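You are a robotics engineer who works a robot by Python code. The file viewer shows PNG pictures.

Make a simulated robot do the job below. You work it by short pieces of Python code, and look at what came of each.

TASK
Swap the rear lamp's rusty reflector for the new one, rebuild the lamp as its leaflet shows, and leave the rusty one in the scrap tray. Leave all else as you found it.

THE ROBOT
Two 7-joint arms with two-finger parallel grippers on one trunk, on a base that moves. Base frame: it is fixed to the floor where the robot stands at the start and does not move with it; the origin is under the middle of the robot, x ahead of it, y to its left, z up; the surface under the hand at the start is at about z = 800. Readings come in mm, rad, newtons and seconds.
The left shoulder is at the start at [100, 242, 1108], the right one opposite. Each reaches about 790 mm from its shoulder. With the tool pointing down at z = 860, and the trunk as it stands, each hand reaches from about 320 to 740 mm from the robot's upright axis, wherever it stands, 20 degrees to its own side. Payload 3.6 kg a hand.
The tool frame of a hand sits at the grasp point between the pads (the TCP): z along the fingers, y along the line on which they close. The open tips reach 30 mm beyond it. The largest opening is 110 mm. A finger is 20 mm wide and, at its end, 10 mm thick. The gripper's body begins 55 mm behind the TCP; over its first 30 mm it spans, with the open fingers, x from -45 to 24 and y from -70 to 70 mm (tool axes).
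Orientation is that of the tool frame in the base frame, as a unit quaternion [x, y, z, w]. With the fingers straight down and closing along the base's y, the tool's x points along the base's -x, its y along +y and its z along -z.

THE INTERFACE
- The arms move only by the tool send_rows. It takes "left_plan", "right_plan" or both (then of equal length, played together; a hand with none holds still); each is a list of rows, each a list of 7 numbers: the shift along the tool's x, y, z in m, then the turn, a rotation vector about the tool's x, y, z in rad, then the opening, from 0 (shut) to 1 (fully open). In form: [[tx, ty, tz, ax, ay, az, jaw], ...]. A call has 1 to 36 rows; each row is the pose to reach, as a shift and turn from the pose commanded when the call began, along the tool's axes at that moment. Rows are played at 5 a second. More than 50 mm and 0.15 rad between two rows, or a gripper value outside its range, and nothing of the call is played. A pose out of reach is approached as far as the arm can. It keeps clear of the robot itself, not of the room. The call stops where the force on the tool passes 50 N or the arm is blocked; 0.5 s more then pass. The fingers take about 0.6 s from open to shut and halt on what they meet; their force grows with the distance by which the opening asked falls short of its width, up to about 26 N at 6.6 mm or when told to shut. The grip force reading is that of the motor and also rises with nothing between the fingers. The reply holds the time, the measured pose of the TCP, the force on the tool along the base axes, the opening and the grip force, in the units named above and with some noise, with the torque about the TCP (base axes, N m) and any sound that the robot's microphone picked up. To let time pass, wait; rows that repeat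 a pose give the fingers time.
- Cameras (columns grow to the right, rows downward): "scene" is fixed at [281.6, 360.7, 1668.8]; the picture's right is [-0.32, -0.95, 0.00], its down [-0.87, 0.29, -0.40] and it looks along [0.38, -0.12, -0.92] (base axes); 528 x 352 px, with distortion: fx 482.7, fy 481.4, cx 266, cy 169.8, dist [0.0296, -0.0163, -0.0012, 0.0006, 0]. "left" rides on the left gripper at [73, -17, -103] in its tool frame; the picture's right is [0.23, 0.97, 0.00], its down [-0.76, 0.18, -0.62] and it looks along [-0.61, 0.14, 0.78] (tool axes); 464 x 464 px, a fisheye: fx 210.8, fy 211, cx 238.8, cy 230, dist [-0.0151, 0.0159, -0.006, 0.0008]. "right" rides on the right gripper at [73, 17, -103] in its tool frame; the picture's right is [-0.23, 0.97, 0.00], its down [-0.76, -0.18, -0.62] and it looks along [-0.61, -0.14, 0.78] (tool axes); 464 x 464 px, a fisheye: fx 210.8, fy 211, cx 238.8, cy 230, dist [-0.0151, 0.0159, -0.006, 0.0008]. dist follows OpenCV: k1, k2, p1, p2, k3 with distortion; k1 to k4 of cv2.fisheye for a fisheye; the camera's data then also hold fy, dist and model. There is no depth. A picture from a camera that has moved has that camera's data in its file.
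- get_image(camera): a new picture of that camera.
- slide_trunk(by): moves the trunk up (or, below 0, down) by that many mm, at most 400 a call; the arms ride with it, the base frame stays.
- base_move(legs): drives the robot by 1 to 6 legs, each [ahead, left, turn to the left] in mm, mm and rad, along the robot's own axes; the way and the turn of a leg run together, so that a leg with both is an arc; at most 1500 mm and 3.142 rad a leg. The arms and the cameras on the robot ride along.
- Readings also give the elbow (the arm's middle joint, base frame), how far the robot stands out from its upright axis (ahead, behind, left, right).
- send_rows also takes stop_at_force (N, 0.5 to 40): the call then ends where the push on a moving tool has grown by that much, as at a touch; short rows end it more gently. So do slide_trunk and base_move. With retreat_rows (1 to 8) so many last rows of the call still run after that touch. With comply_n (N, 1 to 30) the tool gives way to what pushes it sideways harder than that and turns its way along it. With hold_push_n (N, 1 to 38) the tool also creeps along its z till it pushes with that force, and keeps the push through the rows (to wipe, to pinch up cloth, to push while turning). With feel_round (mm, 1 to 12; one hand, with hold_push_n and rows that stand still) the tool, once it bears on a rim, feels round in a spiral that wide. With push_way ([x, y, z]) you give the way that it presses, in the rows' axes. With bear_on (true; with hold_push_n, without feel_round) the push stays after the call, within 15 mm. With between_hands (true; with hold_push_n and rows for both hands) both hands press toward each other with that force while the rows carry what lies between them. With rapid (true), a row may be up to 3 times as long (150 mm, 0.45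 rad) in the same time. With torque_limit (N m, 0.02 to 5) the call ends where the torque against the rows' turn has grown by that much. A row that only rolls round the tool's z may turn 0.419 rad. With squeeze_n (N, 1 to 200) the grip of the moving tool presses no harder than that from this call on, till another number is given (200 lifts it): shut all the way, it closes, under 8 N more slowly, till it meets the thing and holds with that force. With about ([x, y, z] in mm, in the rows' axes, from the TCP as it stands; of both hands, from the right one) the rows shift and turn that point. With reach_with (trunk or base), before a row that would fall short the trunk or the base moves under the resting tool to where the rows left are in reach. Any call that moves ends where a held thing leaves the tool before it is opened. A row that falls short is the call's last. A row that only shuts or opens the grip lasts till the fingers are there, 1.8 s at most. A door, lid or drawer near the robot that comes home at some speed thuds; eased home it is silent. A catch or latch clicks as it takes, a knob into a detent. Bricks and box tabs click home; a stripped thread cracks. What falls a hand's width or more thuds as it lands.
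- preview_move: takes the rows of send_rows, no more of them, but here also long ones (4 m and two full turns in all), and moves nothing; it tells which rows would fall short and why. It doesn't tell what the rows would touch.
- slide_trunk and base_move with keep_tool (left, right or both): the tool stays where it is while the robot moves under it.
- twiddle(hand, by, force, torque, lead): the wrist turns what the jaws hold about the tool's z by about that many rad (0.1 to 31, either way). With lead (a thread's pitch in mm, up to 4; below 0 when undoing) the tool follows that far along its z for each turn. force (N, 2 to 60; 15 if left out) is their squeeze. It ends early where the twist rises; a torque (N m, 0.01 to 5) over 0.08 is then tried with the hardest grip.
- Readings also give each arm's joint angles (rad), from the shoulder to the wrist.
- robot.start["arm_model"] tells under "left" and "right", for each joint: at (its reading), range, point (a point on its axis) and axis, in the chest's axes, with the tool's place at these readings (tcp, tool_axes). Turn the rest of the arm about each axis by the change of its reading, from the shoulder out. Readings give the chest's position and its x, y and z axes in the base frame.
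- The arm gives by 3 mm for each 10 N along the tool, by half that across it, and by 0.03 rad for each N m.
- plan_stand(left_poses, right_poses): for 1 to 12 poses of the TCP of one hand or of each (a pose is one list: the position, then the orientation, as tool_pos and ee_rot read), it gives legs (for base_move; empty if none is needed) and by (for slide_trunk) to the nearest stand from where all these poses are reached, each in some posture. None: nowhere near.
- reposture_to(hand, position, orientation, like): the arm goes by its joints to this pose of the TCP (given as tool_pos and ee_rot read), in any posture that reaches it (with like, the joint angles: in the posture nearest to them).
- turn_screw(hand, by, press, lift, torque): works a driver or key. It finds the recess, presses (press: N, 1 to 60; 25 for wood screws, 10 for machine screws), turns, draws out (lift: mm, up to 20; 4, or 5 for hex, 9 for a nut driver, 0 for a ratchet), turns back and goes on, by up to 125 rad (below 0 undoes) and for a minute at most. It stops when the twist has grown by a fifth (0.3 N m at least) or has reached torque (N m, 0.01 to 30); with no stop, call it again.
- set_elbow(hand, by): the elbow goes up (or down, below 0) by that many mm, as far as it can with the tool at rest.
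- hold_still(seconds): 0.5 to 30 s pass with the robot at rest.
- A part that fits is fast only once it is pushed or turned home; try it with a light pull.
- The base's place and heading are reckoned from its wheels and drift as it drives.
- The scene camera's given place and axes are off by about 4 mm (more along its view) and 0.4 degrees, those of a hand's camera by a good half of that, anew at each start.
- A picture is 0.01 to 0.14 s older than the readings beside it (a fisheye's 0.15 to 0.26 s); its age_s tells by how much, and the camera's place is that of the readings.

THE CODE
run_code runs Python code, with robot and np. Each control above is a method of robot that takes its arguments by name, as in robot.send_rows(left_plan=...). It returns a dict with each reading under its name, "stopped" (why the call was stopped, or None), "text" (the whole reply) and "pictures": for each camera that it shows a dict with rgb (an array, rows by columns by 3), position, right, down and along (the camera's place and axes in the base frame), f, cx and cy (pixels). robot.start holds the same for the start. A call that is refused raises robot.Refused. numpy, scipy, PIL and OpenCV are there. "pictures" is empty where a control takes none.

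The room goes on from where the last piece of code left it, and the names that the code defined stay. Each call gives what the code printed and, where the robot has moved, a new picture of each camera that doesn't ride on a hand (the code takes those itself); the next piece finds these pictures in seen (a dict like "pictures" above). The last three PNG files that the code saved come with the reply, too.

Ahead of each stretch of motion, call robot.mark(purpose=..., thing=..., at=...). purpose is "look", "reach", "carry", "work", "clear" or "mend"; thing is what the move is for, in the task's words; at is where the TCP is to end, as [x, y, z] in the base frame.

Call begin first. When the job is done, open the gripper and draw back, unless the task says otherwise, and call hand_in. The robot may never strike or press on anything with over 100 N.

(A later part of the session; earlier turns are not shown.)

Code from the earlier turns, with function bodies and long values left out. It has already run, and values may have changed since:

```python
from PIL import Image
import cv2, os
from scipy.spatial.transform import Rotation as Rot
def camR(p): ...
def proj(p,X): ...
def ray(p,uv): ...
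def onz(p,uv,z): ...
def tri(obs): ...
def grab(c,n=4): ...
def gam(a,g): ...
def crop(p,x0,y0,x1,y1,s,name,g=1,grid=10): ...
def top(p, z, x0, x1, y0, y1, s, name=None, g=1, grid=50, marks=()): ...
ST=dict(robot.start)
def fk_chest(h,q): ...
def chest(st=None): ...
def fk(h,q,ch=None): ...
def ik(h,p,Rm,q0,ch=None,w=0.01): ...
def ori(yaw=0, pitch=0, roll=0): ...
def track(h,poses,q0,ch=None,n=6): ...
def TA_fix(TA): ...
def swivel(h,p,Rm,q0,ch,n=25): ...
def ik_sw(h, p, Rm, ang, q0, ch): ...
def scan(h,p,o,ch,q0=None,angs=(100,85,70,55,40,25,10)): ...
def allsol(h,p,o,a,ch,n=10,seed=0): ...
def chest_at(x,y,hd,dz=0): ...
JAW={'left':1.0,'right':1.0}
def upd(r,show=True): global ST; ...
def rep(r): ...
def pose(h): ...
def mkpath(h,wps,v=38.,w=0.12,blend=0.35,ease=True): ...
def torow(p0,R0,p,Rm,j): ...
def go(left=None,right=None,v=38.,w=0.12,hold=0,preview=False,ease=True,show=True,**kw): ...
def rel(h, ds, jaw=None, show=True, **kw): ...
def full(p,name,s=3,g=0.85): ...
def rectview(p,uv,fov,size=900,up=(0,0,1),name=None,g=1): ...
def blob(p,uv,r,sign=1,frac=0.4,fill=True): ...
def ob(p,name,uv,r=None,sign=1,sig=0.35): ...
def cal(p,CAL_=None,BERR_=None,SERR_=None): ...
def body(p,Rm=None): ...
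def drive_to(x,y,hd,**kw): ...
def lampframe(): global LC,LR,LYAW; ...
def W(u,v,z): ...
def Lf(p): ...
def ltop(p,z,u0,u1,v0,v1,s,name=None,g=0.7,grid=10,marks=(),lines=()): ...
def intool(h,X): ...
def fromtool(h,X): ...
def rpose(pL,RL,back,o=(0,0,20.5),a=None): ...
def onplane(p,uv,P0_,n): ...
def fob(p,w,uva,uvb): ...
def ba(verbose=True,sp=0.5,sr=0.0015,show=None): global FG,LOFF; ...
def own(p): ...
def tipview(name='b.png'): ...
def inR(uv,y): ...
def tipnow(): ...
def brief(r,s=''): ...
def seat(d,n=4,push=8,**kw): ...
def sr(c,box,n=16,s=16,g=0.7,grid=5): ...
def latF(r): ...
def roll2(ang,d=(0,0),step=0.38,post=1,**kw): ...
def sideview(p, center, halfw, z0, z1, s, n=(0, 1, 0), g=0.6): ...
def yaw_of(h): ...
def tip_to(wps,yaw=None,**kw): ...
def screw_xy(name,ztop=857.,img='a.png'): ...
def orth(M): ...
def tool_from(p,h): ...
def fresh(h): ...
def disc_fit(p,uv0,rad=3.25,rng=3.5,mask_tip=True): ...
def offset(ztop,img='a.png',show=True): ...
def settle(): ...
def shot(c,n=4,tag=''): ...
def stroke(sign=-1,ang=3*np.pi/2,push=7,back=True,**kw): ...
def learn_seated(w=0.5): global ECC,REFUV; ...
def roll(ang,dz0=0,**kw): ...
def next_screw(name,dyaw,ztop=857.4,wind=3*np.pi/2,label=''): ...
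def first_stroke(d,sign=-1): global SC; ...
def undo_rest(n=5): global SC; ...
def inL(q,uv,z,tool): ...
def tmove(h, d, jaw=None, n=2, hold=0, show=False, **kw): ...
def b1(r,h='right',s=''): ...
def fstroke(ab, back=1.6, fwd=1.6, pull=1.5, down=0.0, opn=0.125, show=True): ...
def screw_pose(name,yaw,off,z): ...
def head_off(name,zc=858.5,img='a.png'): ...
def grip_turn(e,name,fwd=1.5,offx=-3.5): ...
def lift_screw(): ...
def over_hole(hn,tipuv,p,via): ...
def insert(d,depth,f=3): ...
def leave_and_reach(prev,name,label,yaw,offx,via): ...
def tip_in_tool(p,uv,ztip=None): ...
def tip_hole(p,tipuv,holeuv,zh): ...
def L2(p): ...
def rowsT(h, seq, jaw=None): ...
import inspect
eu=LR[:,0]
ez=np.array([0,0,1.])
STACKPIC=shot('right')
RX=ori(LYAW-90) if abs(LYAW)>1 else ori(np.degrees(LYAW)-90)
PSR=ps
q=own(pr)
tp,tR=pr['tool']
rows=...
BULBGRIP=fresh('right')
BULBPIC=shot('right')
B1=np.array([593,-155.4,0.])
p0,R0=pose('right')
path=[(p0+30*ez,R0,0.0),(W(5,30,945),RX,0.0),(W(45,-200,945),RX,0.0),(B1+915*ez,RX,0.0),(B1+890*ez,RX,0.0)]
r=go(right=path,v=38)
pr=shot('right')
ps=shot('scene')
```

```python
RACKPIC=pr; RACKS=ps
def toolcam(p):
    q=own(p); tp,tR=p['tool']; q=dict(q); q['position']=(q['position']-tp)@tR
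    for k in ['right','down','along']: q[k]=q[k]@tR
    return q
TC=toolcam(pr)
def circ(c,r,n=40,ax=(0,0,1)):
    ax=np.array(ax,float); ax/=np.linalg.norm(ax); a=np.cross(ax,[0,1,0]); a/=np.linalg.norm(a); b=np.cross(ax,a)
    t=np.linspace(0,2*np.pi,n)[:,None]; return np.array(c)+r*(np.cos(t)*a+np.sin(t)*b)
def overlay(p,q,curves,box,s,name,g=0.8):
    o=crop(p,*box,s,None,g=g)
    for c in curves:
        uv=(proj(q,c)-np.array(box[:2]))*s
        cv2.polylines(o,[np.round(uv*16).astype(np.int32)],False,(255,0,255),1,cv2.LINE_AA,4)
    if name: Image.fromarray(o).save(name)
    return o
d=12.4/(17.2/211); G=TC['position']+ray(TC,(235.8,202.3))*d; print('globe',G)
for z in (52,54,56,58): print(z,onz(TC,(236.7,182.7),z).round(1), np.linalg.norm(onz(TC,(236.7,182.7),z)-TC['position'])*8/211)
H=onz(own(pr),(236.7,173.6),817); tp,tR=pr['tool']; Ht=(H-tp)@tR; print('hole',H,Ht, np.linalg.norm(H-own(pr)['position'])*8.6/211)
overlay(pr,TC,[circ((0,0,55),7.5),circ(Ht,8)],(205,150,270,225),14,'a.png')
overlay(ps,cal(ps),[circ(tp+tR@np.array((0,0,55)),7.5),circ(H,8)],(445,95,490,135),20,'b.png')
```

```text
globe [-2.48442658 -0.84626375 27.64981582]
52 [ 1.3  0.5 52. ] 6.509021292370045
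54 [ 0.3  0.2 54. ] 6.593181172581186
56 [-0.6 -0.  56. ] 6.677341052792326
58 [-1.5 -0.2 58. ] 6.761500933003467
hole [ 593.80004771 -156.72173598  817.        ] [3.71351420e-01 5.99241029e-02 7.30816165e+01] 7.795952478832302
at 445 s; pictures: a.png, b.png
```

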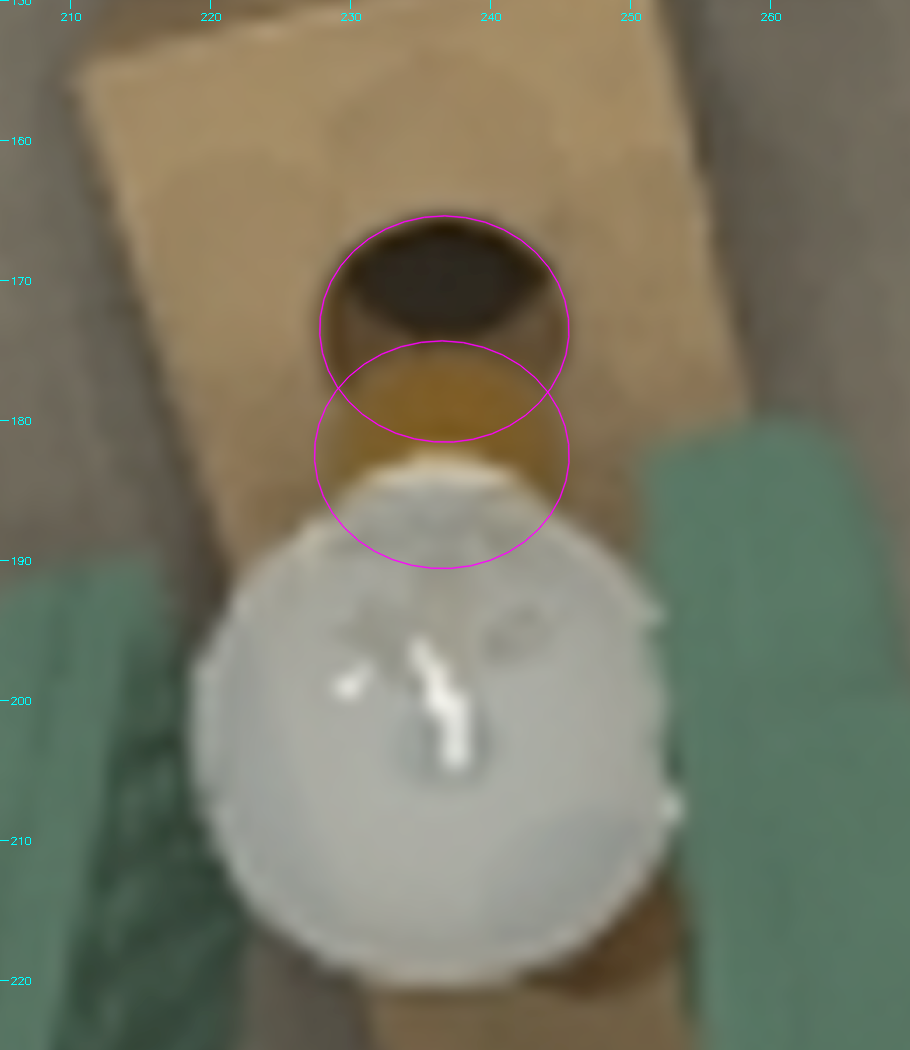

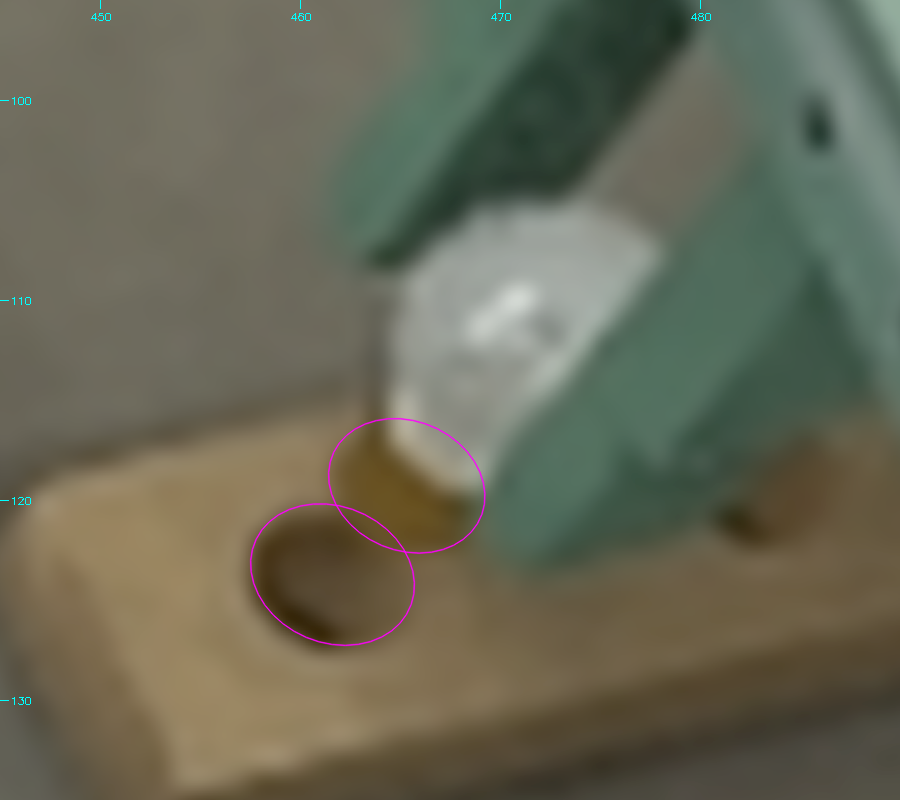

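```python
r=tmove('right',(0.3,0,13),n=2)
rows=[[0,0,z/1000,0,0,0,0] for z in (3,6,9,12,15,18,21,23)]
r=upd(robot.send_rows(right_plan=rows,stop_at_force=2.0))
pr=shot('right'); ps=shot('scene'); crop(pr,180,140,300,260,8,'a.png',g=0.8); crop(ps,420,60,528,170,8,'s.png',g=0.8); print(ST['right_mean force'],fresh('right')[0])
```

```text
stopped: stopped in row 8 (right hand): the force on the tool changed by as much as was asked; the commanded pose now lies on the row's line, as far along as the tool got t 447.8
  left [592.0, 561.1, 985.0] F [0.0, -0.5, 0.0] T [0.0, 0.01, 0.02] w 26.2 26.0 q [0.89, 1.11, -0.36, 1.9, 2.6, -1.9, -0.31] elb [348.8, 795.9, 1003.0]
  right [593.5, -154.5, 858.0] F [-0.1, -0.8, -0.2] T [-0.02, 0.02, 0.03] w 23.6 14.9 q [1.63, 1.35, -1.55, 1.82, -2.17, 1.72, -1.57] elb [327.7, -257.4, 1087.5]
  > right joints allow a turn about the tool's z of: [4.538, -1.396]
  > stopped in row 8 (right hand): the force on the tool changed by as much as was asked; the commanded pose now lies on the row's line, as far along as the tool got
[0.57, -0.53, 0.87] [ 592.71258227 -155.6569218   857.54434727]
at 448 s; pictures: scene, a.png, s.png
```

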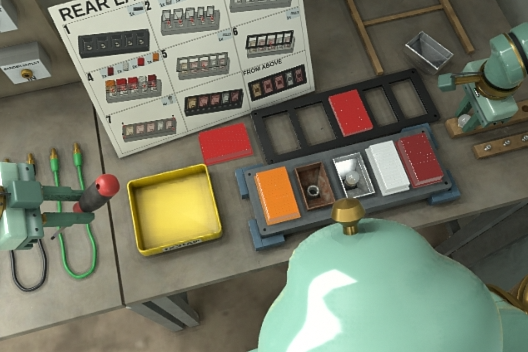

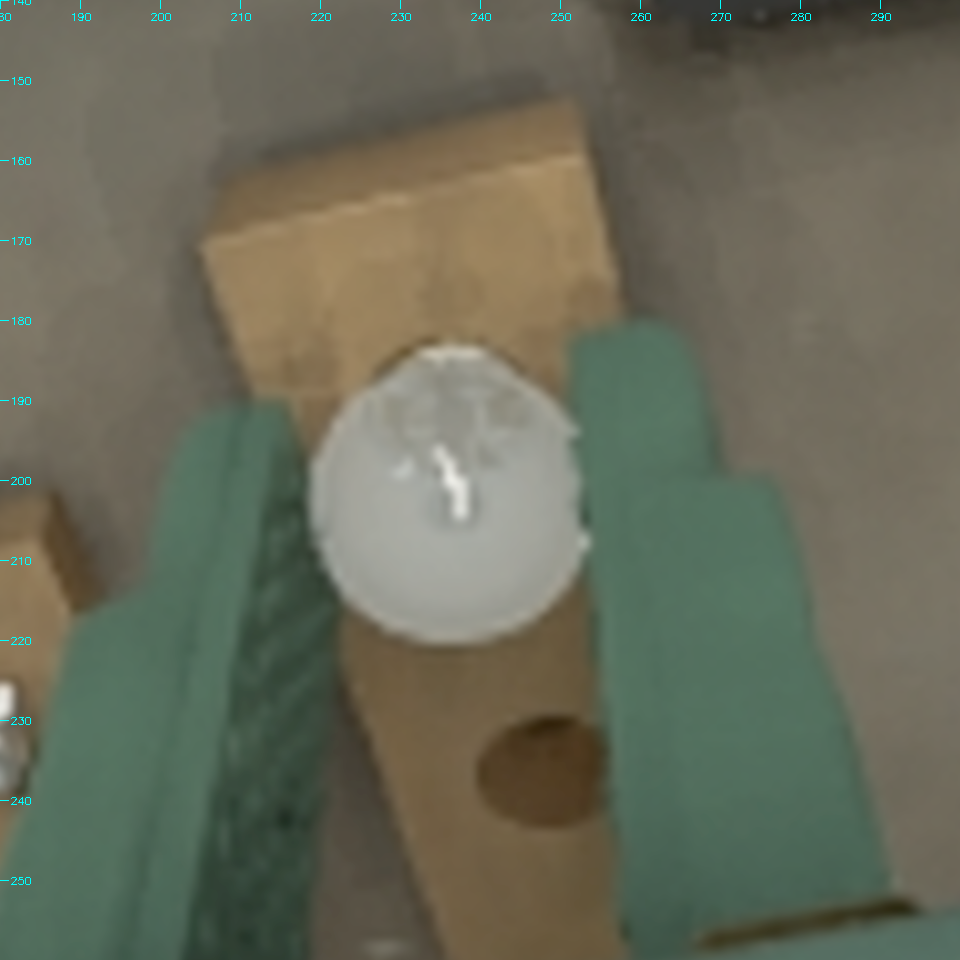

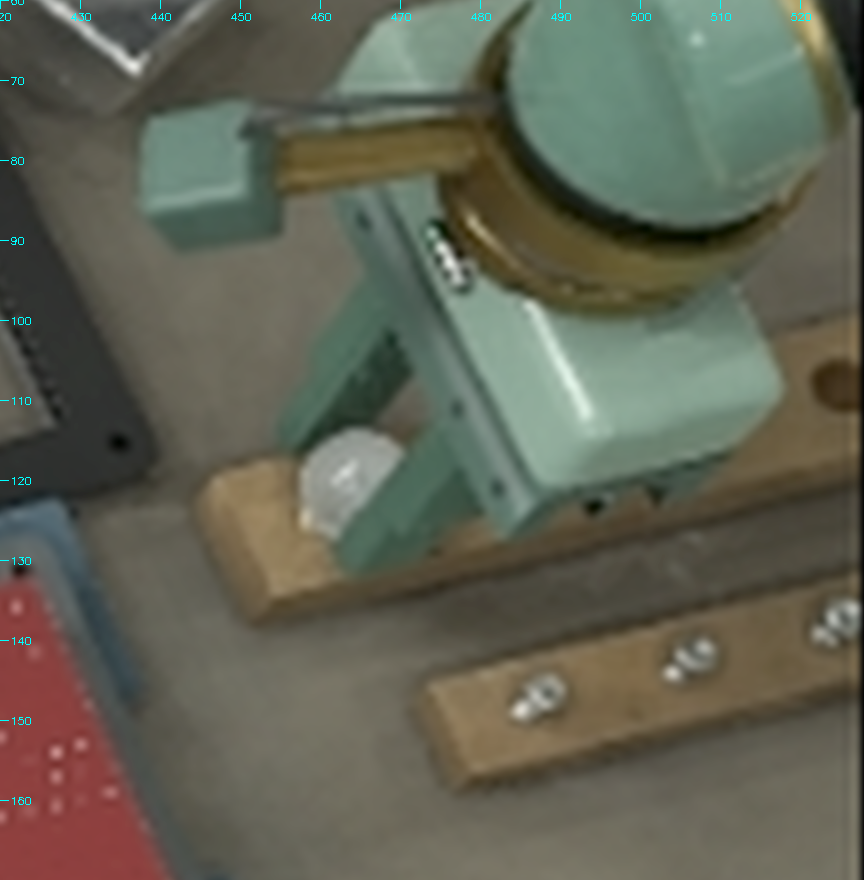

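```python
BULBDOWN=fresh('right'); BULBDPIC=pr
p0,R0=pose('right')
robot.mark(purpose='clear',thing='bulb',at=(p0+30*ez).round(1).tolist())
r=rel('right',[0*ez,0*ez],jaw=0.33,show=False)
robot.mark(purpose='reach',thing='rusty reflector',at=W(0,63,872).round(1).tolist())
path=[(p0+32*ez,R0,0.33),(W(45,-215,925),RX,0.5),(W(8,20,925),RX,0.88),(W(0.5,63.5,908),RX,0.88),(W(0.5,63.5,892),RX,0.88)]
r=go(right=path,v=38)
pr=shot('right'); RUSTPRE=pr; full(pr,'r.png',s=2); crop(pr,165,130,315,240,8,'a.png',g=0.8); print(Lf(fresh('right')[0]))
```

```text
stopped: None t 451.8
  left [592.1, 561.1, 985.0] F [0.6, 0.4, -0.1] T [0.01, -0.03, -0.04] w 26.4 25.0 q [0.89, 1.11, -0.36, 1.9, 2.6, -1.9, -0.31] elb [348.8, 795.9, 1003.0]
  right [556.0, 176.0, 891.3] F [-0.2, 0.2, -0.1] T [0.01, -0.02, -0.04] w 96.5 0.1 q [1.64, 0.58, -1.47, 2.09, -2.36, 2.03, -0.68] elb [505.3, -108.6, 1063.6]
  > right joints allow a turn about the tool's z of: [4.014, -2.618]
[7.33756536e-02 6.53977250e+01 8.92126797e+02]
at 452 s; pictures: scene, r.png, a.png
```

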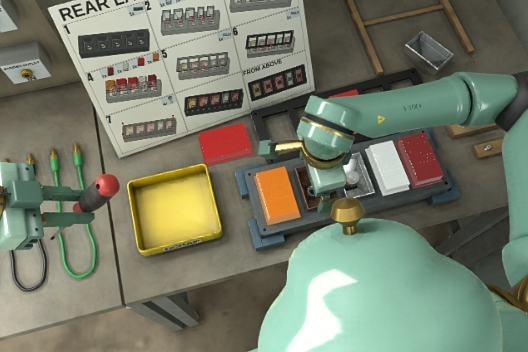

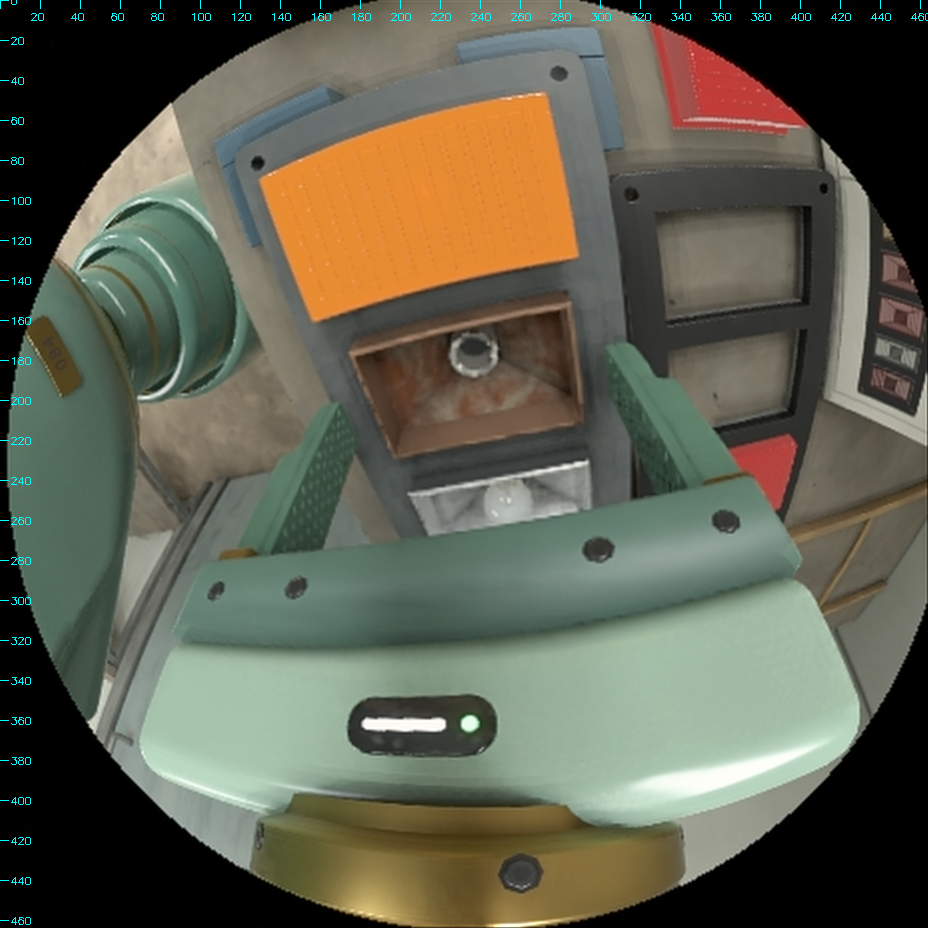

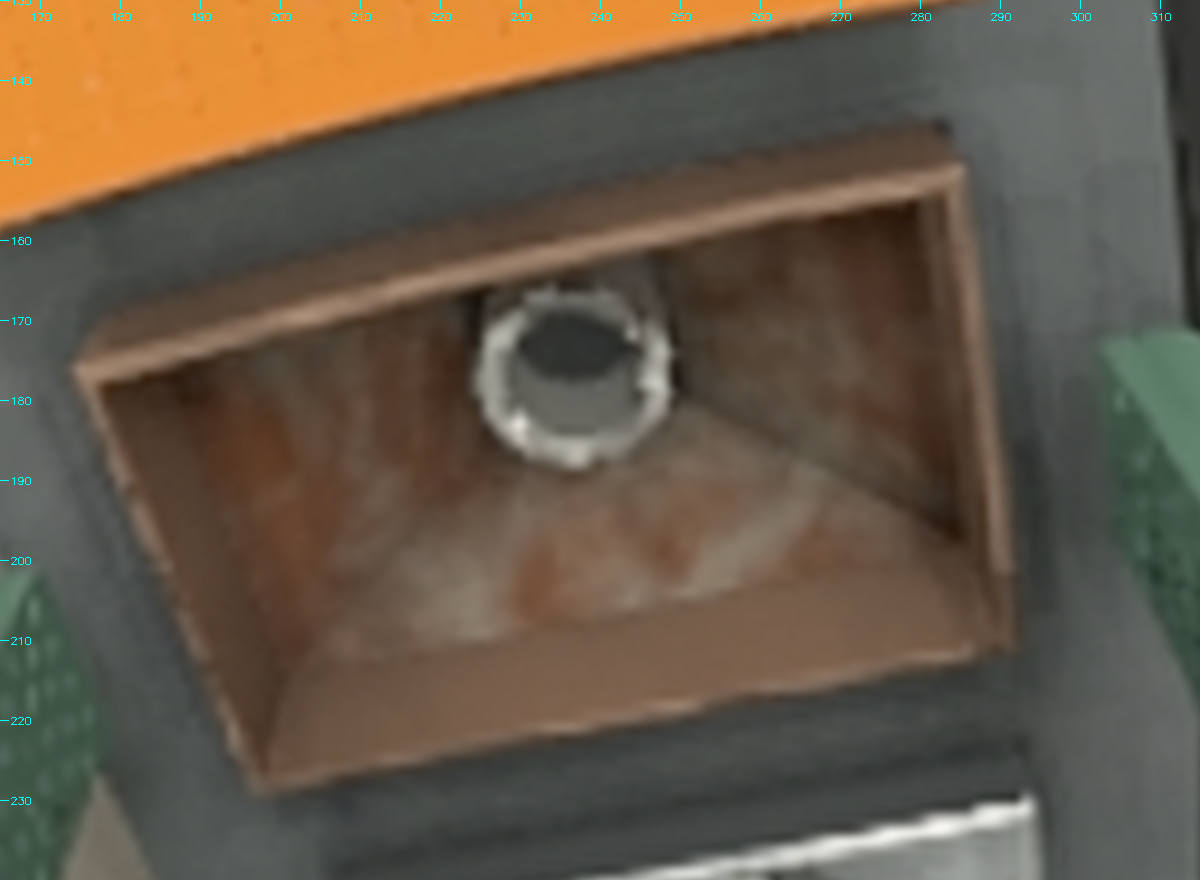

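```python
from scipy.optimize import least_squares
def rect(c,a,b,R=np.eye(3)): return np.array(c)+np.array([[a,-b,0],[a,b,0],[-a,b,0],[-a,-b,0]])@R.T
def fitrect(TC,uv,a,b,x0=(0,0,40,0),tilt=False):
    # rectangle in tool frame: half sizes a (x), b (y); corners order (+x,-y),(+x,+y),(-x,+y),(-x,-y)
    def P(x): return rect(x[:3],a,b,Rot.from_rotvec([x[4],x[5],x[3]] if tilt else [0,0,x[3]]).as_matrix())
    s=least_squares(lambda x:(proj(TC,P(x))-uv).ravel(),list(x0)+([0,0] if tilt else []))
    return s.x,np.round(s.fun,1)
TC=toolcam(pr); uv=np.array([(174.3,175),(285.5,150.6),(291.8,211),(196.8,229.5)])
for a,b in [(27,42),(26.5,41.5),(26,41)]:
    x,f=fitrect(TC,uv,a,b); print(a,b,x.round(3),f, 'z',pr['tool'][0][2]-x[2])
print(tri([(own(pr),(285.5,150.6)),(own(BULBPIC),(294.5,162.5)),(cal(PSR),(294,167.6))]))
print(tri([(own(pr),(291.8,211)),(own(BULBPIC),(300.8,230)),(cal(PSR),(321,161.3))]))
for z in (846,849,852): print(z,[Lf(onz(own(pr),c,z)).round(1)[:2] for c in uv])
print('socket',[onz(TC,(236.8,177),z).round(1) for z in (64,68,72)])
```

```text
27 42 [-2.6370e+00 -8.7200e-01  4.1816e+01  8.0000e-03] [ 0.  -0.1 -0.5 -0.2  0.4  0.7  0.2 -0.4] z 850.3111451871373
26.5 41.5 [-1.5820e+00 -6.0300e-01  3.9864e+01  8.0000e-03] [-0.   0.  -0.4 -0.1  0.5  0.5  0.  -0.5] z 852.2630846419855
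26 41 [-5.2900e-01 -3.3500e-01  3.7914e+01  8.0000e-03] [-0.   0.2 -0.3  0.   0.5  0.4 -0.1 -0.6] z 854.2127577965257
(array([596.9, 198.6, 852.4]), [[0.4, -0.8], [-1.0, 0.4], [0.1, -0.2]])
(array([592.9, 147.1, 853. ]), [[0.9, -0.9], [-1.7, 0.7], [0.1, -0.3]])
846 [array([-44.4,  88.5]), array([42.5, 87.6]), array([41.4, 33.1]), array([-45.1,  32.6])]
849 [array([-43.1,  89.5]), array([42. , 88.7]), array([41. , 35.2]), array([-43.8,  34.8])]
852 [array([-41.8,  90.6]), array([41.5, 89.7]), array([40.5, 37.3]), array([-42.5,  36.9])]
socket [array([ 1. ,  0.4, 64. ]), array([-0.7, -0.1, 68. ]), array([-2.5, -0.5, 72. ])]
at 452 s; pictures: none, as the robot has not moved
```

```python
robot.mark(purpose='reach',thing='rusty reflector',at=W(0,63.5,873.5).round(1).tolist())
rows=[[x/1000,y/1000,z/1000,0,0,a,j] for x,y,z,a,j in [(-0.9,-0.3,7,0.002,0.86),(-1.5,-0.5,14,0.004,0.85),(-1.5,-0.5,18.5,0.004,0.85)]]
r=upd(robot.send_rows(right_plan=rows),False); JAW['right']=0.85
r=rel('right',[0*ez],jaw=0.0,squeeze_n=200)
RUSTGRIP=fresh('right'); RUSTPIC=shot('right'); print(Lf(RUSTGRIP[0]),yaw_of('right'),ST['right_mean force'])
robot.mark(purpose='work',thing='rusty reflector',at=W(0,63.5,885).round(1).tolist())
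r=rel('right',[1.5*ez,3*ez,4.5*ez,6*ez,8*ez,11*ez],stop_at_force=20)
pr=shot('right'); crop(RUSTPIC,150,130,320,270,6,'a.png',g=0.8); crop(pr,150,130,320,270,6,'b.png',g=0.8); print(ST['right_mean force'])
```

```text
stopped: None t 454.3
  left [592.1, 561.1, 984.9] F [-0.5, 0.3, 0.2] T [0.03, -0.01, 0.01] w 26.4 25.6 q [0.89, 1.11, -0.36, 1.9, 2.6, -1.9, -0.31] elb [348.8, 795.9, 1003.0]
  right [554.7, 174.5, 873.9] F [0.2, 1.0, -0.3] T [-0.02, 0.0, -0.03] w 82.8 25.8 q [1.6, 0.59, -1.49, 2.09, -2.38, 1.99, -0.67] elb [501.4, -110.6, 1051.5]
  > right joints allow a turn about the tool's z of: [4.014, -2.618]
[-4.90904964e-01  6.44693156e+01  8.72550460e+02] -93.74001444700488 [0.15, 0.07, -0.23]
stopped: None t 456.4
  left [592.1, 561.1, 984.9] F [0.1, 0.5, 0.3] T [0.03, 0.0, 0.0] w 26.4 25.3 q [0.89, 1.11, -0.36, 1.9, 2.6, -1.9, -0.31] elb [348.8, 795.9, 1003.0]
  right [554.3, 174.1, 884.5] F [-1.0, -0.2, -0.5] T [-0.02, 0.01, 0.03] w 82.8 25.6 q [1.63, 0.59, -1.48, 2.1, -2.37, 2.01, -0.68] elb [501.9, -107.4, 1059.4]
  > right joints allow a turn about the tool's z of: [4.014, -2.618]
[0.48, -0.26, -0.38]
at 457 s; pictures: scene, a.png, b.png
```

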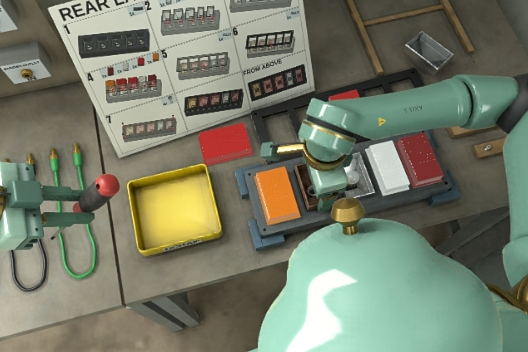

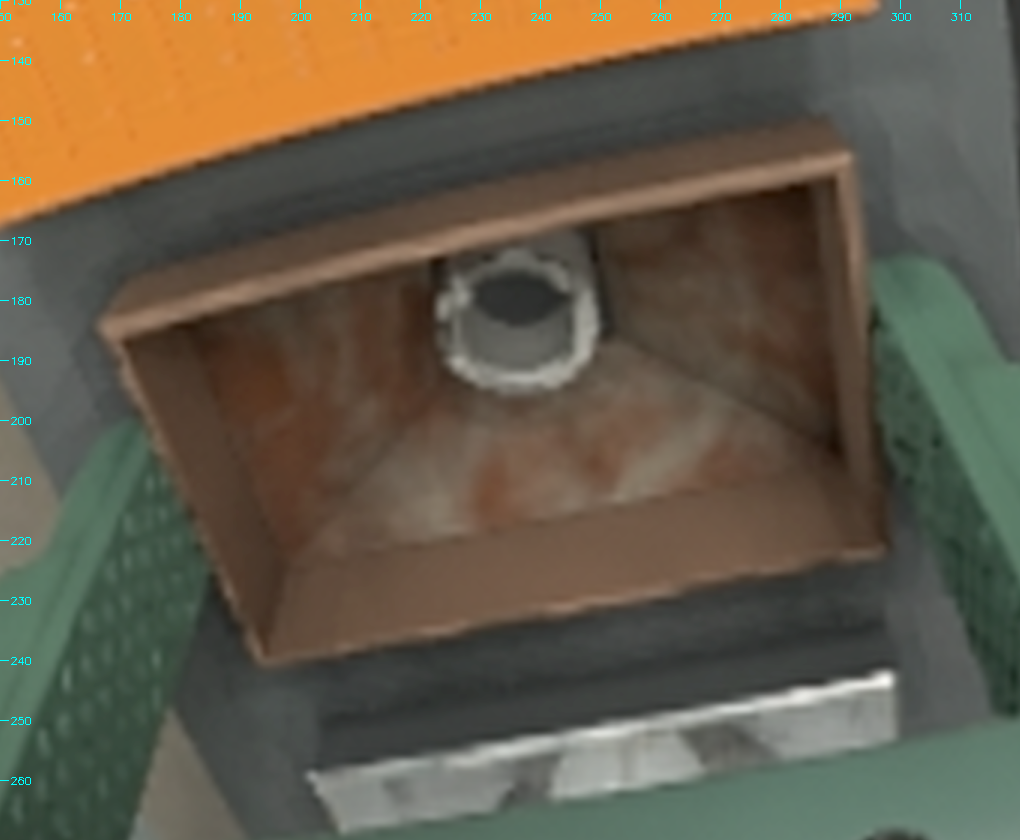

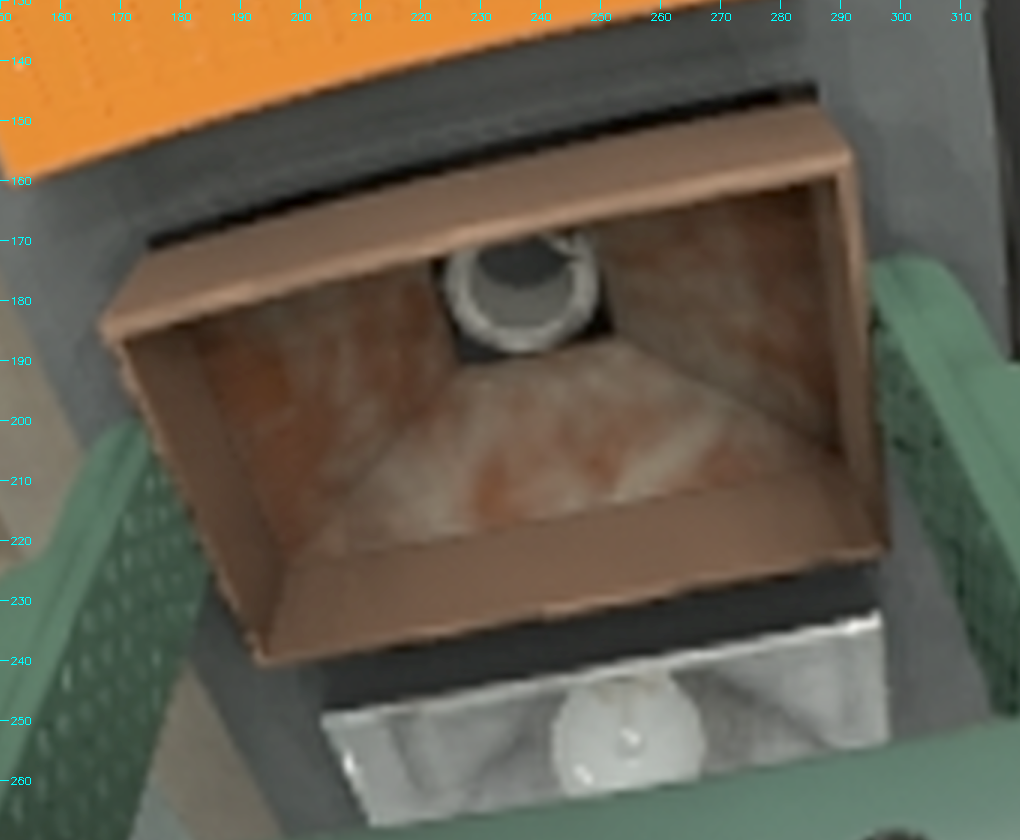

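```python
RUSTUP=pr
ps=shot('scene')
ltop(RACKS,838,-90,150,200,440,4,'a.png',grid=20)
crop(RACKS,395,20,465,85,14,'b.png',g=0.8)
crop(RACKPIC,355,95,455,205,9,'c.png',g=0.8)
```

```text
at 457 s; pictures: a.png, b.png, c.png
```

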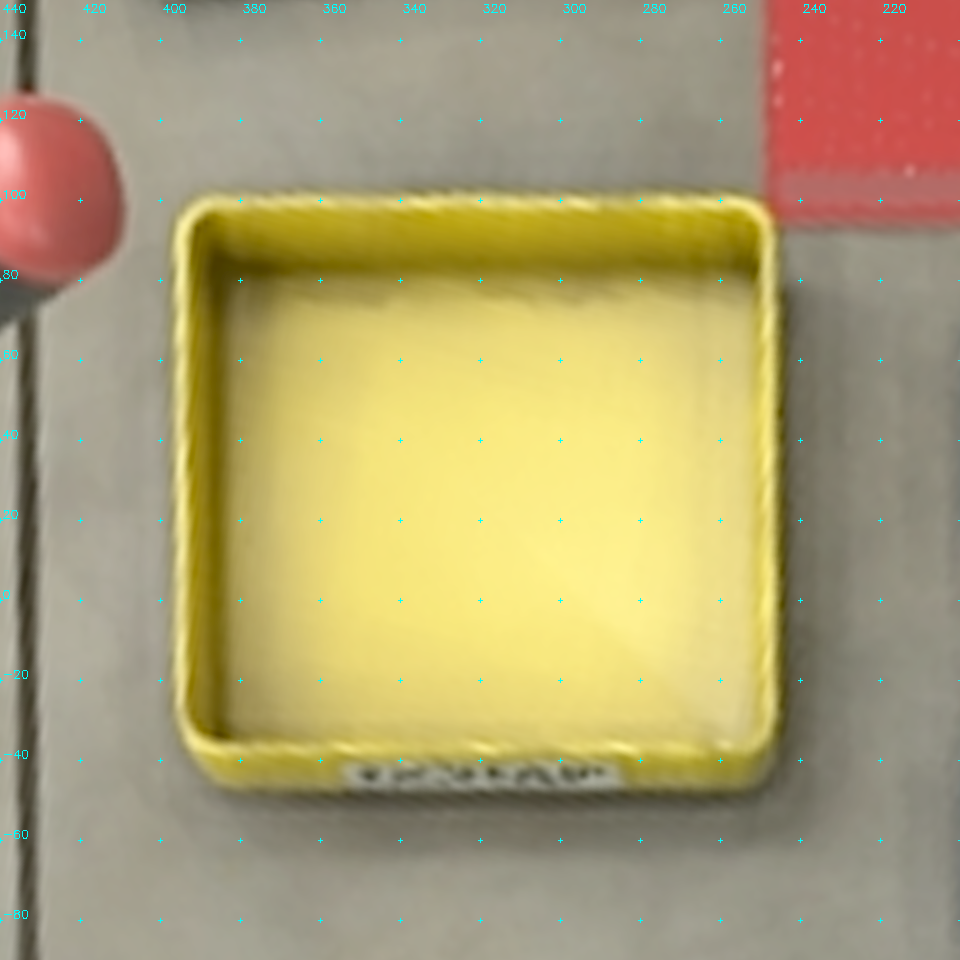

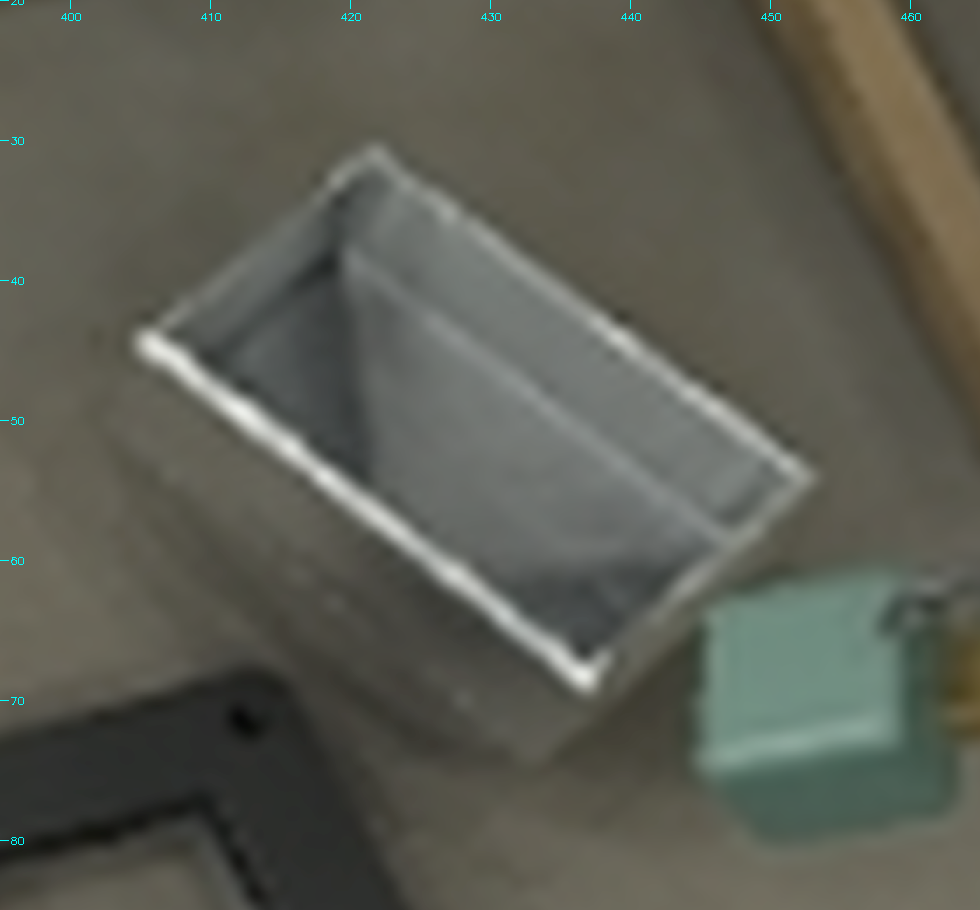

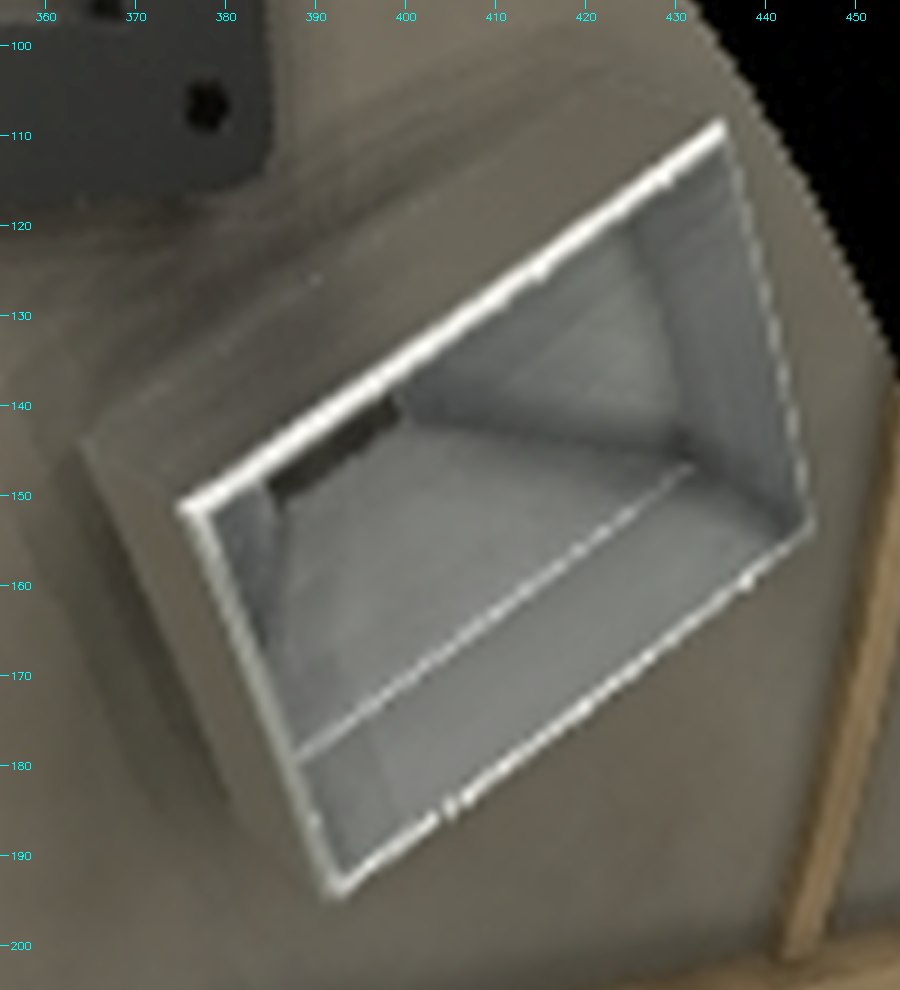

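```python
cs=[((435.8,108.5),(404.6,44.2)),((374.8,151),(437,69.6)),((392,195),(453.4,54)),((445.7,154),(421.6,30.3))]
NEWC=[]
for a,b in cs:
    X,e=tri([(own(RACKPIC),a),(cal(RACKS),b)]); print(X,e); NEWC.append(X)
NEWC=np.array(NEWC); print(NEWC.mean(0), [np.linalg.norm(NEWC[i]-NEWC[(i+1)%4]).round(1) for i in range(4)])
d=(NEWC[0]-NEWC[1]+NEWC[3]-NEWC[2]); NYAW=np.degrees(np.arctan2(d[1],d[0])); print(NYAW)
p0,R0=pose('right'); pL,RL=pose('left')
TR=W(31,312,0)
path=[(p0+30*ez,R0,0.0),(W(3,80,945),RX,0.0),(W(25,280,945),RX,0.0),(TR+920*ez,RX,0.0),(TR+876*ez,RX,0.0)]
go(right=path,left=[(np.array([592,590,1050.]),RL,0.0)],preview=True)
NC=NEWC.mean(0)*[1,1,0]
go(right=[(W(25,280,945),RX,0.9),(NC+935*ez,ori(NYAW-90),0.9),(NC+865*ez,ori(NYAW-90),0.9)],preview=True)
```

```text
[ 791.4 -117.4  843. ] [[-0.6, -0.7], [0.2, -0.4]]
[ 710.3 -149.6  848.1] [[-1.0, -0.6], [0.2, -0.5]]
[ 731.3 -195.1  851.3] [[-0.0, 0.1], [-0.0, 0.0]]
[ 809.9 -163.9  846.4] [[-0.2, -0.5], [0.2, -0.2]]
[ 760.725 -156.5    847.2  ] [np.float64(87.4), np.float64(50.2), np.float64(84.7), np.float64(50.2)]
21.652798697997575
11 rows; every row is in reach
25 rows; every row is in reach
at 457 s; pictures: scene
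```

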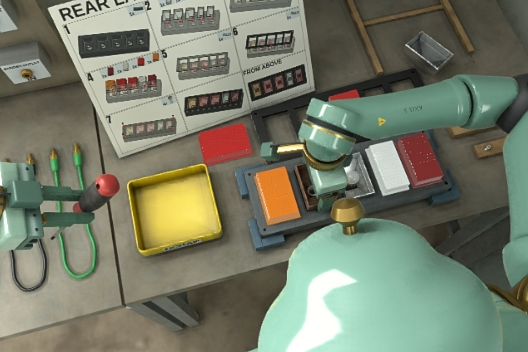

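```python
robot.mark(purpose='carry',thing='rusty reflector',at=(TR+867*ez).round(1).tolist())
r=rel('right',[6*ez,14*ez],show=False)
p0,R0=pose('right')
path=[(p0+22*ez,R0,0.0),(W(3,82,946),RX,0.0),(W(25,280,946),RX,0.0),(TR+920*ez,RX,0.0),(TR+880*ez,RX,0.0)]
r=go(right=path,left=[(np.array([592,590,1050.]),RL,0.0)],v=34)
r=rel('right',[-4*ez,-7*ez,-10*ez,-13*ez,-16*ez,-19*ez],stop_at_force=2.0)
pr=shot('right'); ps=shot('scene'); full(pr,'r.png',s=2); print(ST['right_mean force'],fresh('right')[0])
```

```text
stopped: None t 461.1
  left [591.4, 589.5, 1050.6] F [0.1, -0.4, -0.5] T [-0.02, -0.02, -0.01] w 26.4 25.9 q [1.12, 1.17, -0.43, 1.81, 2.8, -2.05, -0.2] elb [350.9, 806.8, 1040.2]
  right [599.9, 419.8, 879.7] F [-0.7, -0.6, 0.3] T [-0.02, 0.01, 0.04] w 82.8 26.3 q [1.68, -0.24, -1.54, 1.18, -2.33, 1.93, -0.71] elb [525.5, 139.5, 1069.1]
  > left joints allow a turn about the tool's z of: [2.967, -3.491]
  > right joints allow a turn about the tool's z of: [3.84, -2.443]
stopped: stopped in row 5 (right hand): the force on the tool changed by as much as was asked; the commanded pose now lies on the row's line, as far along as the tool got t 462.6
  left [591.2, 589.4, 1050.8] F [-0.4, -0.4, -1.4] T [-0.01, -0.05, 0.01] w 26.4 25.3 q [1.12, 1.17, -0.43, 1.81, 2.8, -2.05, -0.2] elb [350.9, 806.8, 1040.2]
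  right [600.2, 420.7, 870.6] F [-0.2, -0.5, 0.1] T [0.06, -0.02, -0.01] w 82.8 26.2 q [1.66, -0.24, -1.53, 1.19, -2.36, 1.93, -0.72] elb [528.6, 140.4, 1060.0]
  > right joints allow a turn about the tool's z of: [3.84, -2.443]
  > stopped in row 5 (right hand): the force on the tool changed by as much as was asked; the commanded pose now lies on the row's line, as far along as the tool got
[-0.02, -0.04, -0.09] [599.19080161 420.91598281 871.18656708]
at 463 s; pictures: scene, r.png
```

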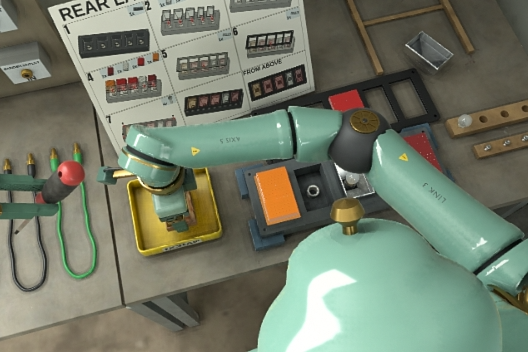

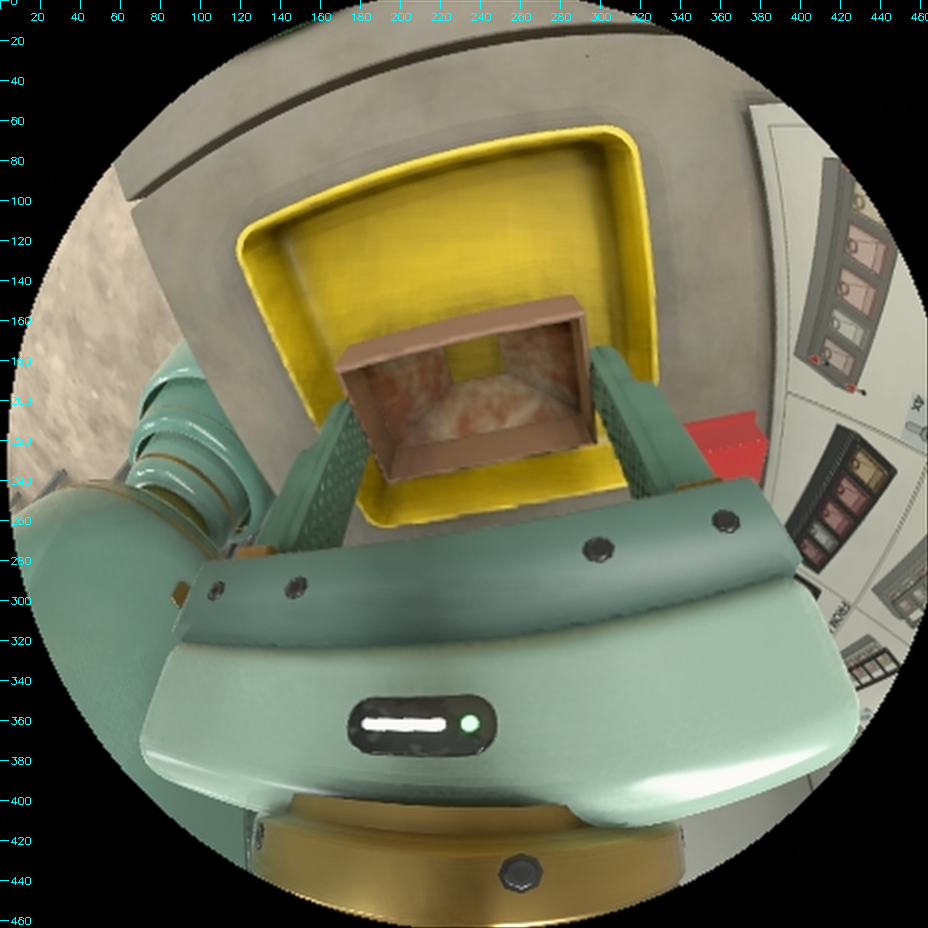

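```python
p0,R0=pose('right')
robot.mark(purpose='clear',thing='rusty reflector',at=(p0+30*ez).round(1).tolist())
r=rel('right',[0*ez,0*ez],jaw=0.87,show=False)
RN=ori(NYAW-90)
robot.mark(purpose='reach',thing='new reflector',at=(NC+868*ez).round(1).tolist())
path=[(p0+32*ez,R0,0.87),(W(40,250,930),RX,0.9),(np.array([715,-90,930.]),RN,0.93),(NC+908*ez,RN,0.93),(NC+888*ez,RN,0.93)]
r=go(right=path,v=40)
pr=shot('right'); NEWPRE=pr; ps=shot('scene'); full(pr,'r.png',s=2); crop(pr,160,130,310,250,8,'a.png',g=0.8); print(fresh('right')[0])
crop(ps,110,140,380,270,5,'s.png',g=0.8)
```

```text
stopped: None t 468.1
  left [591.3, 589.2, 1050.9] F [-0.5, -0.7, -0.5] T [0.01, -0.01, 0.01] w 26.4 25.7 q [1.12, 1.17, -0.43, 1.81, 2.8, -2.05, -0.2] elb [350.9, 806.8, 1040.2]
  right [760.0, -157.3, 888.8] F [0.0, -0.6, 0.2] T [-0.04, 0.0, 0.03] w 102.0 0.0 q [1.81, 0.8, -1.69, 0.92, -2.05, 1.78, -2.38] elb [469.8, -162.9, 1104.6]
  > right joints allow a turn about the tool's z of: [5.585, -0.524]
[ 760.00411076 -157.32496838  889.26043668]
at 469 s; pictures: scene, r.png, a.png, s.png
```

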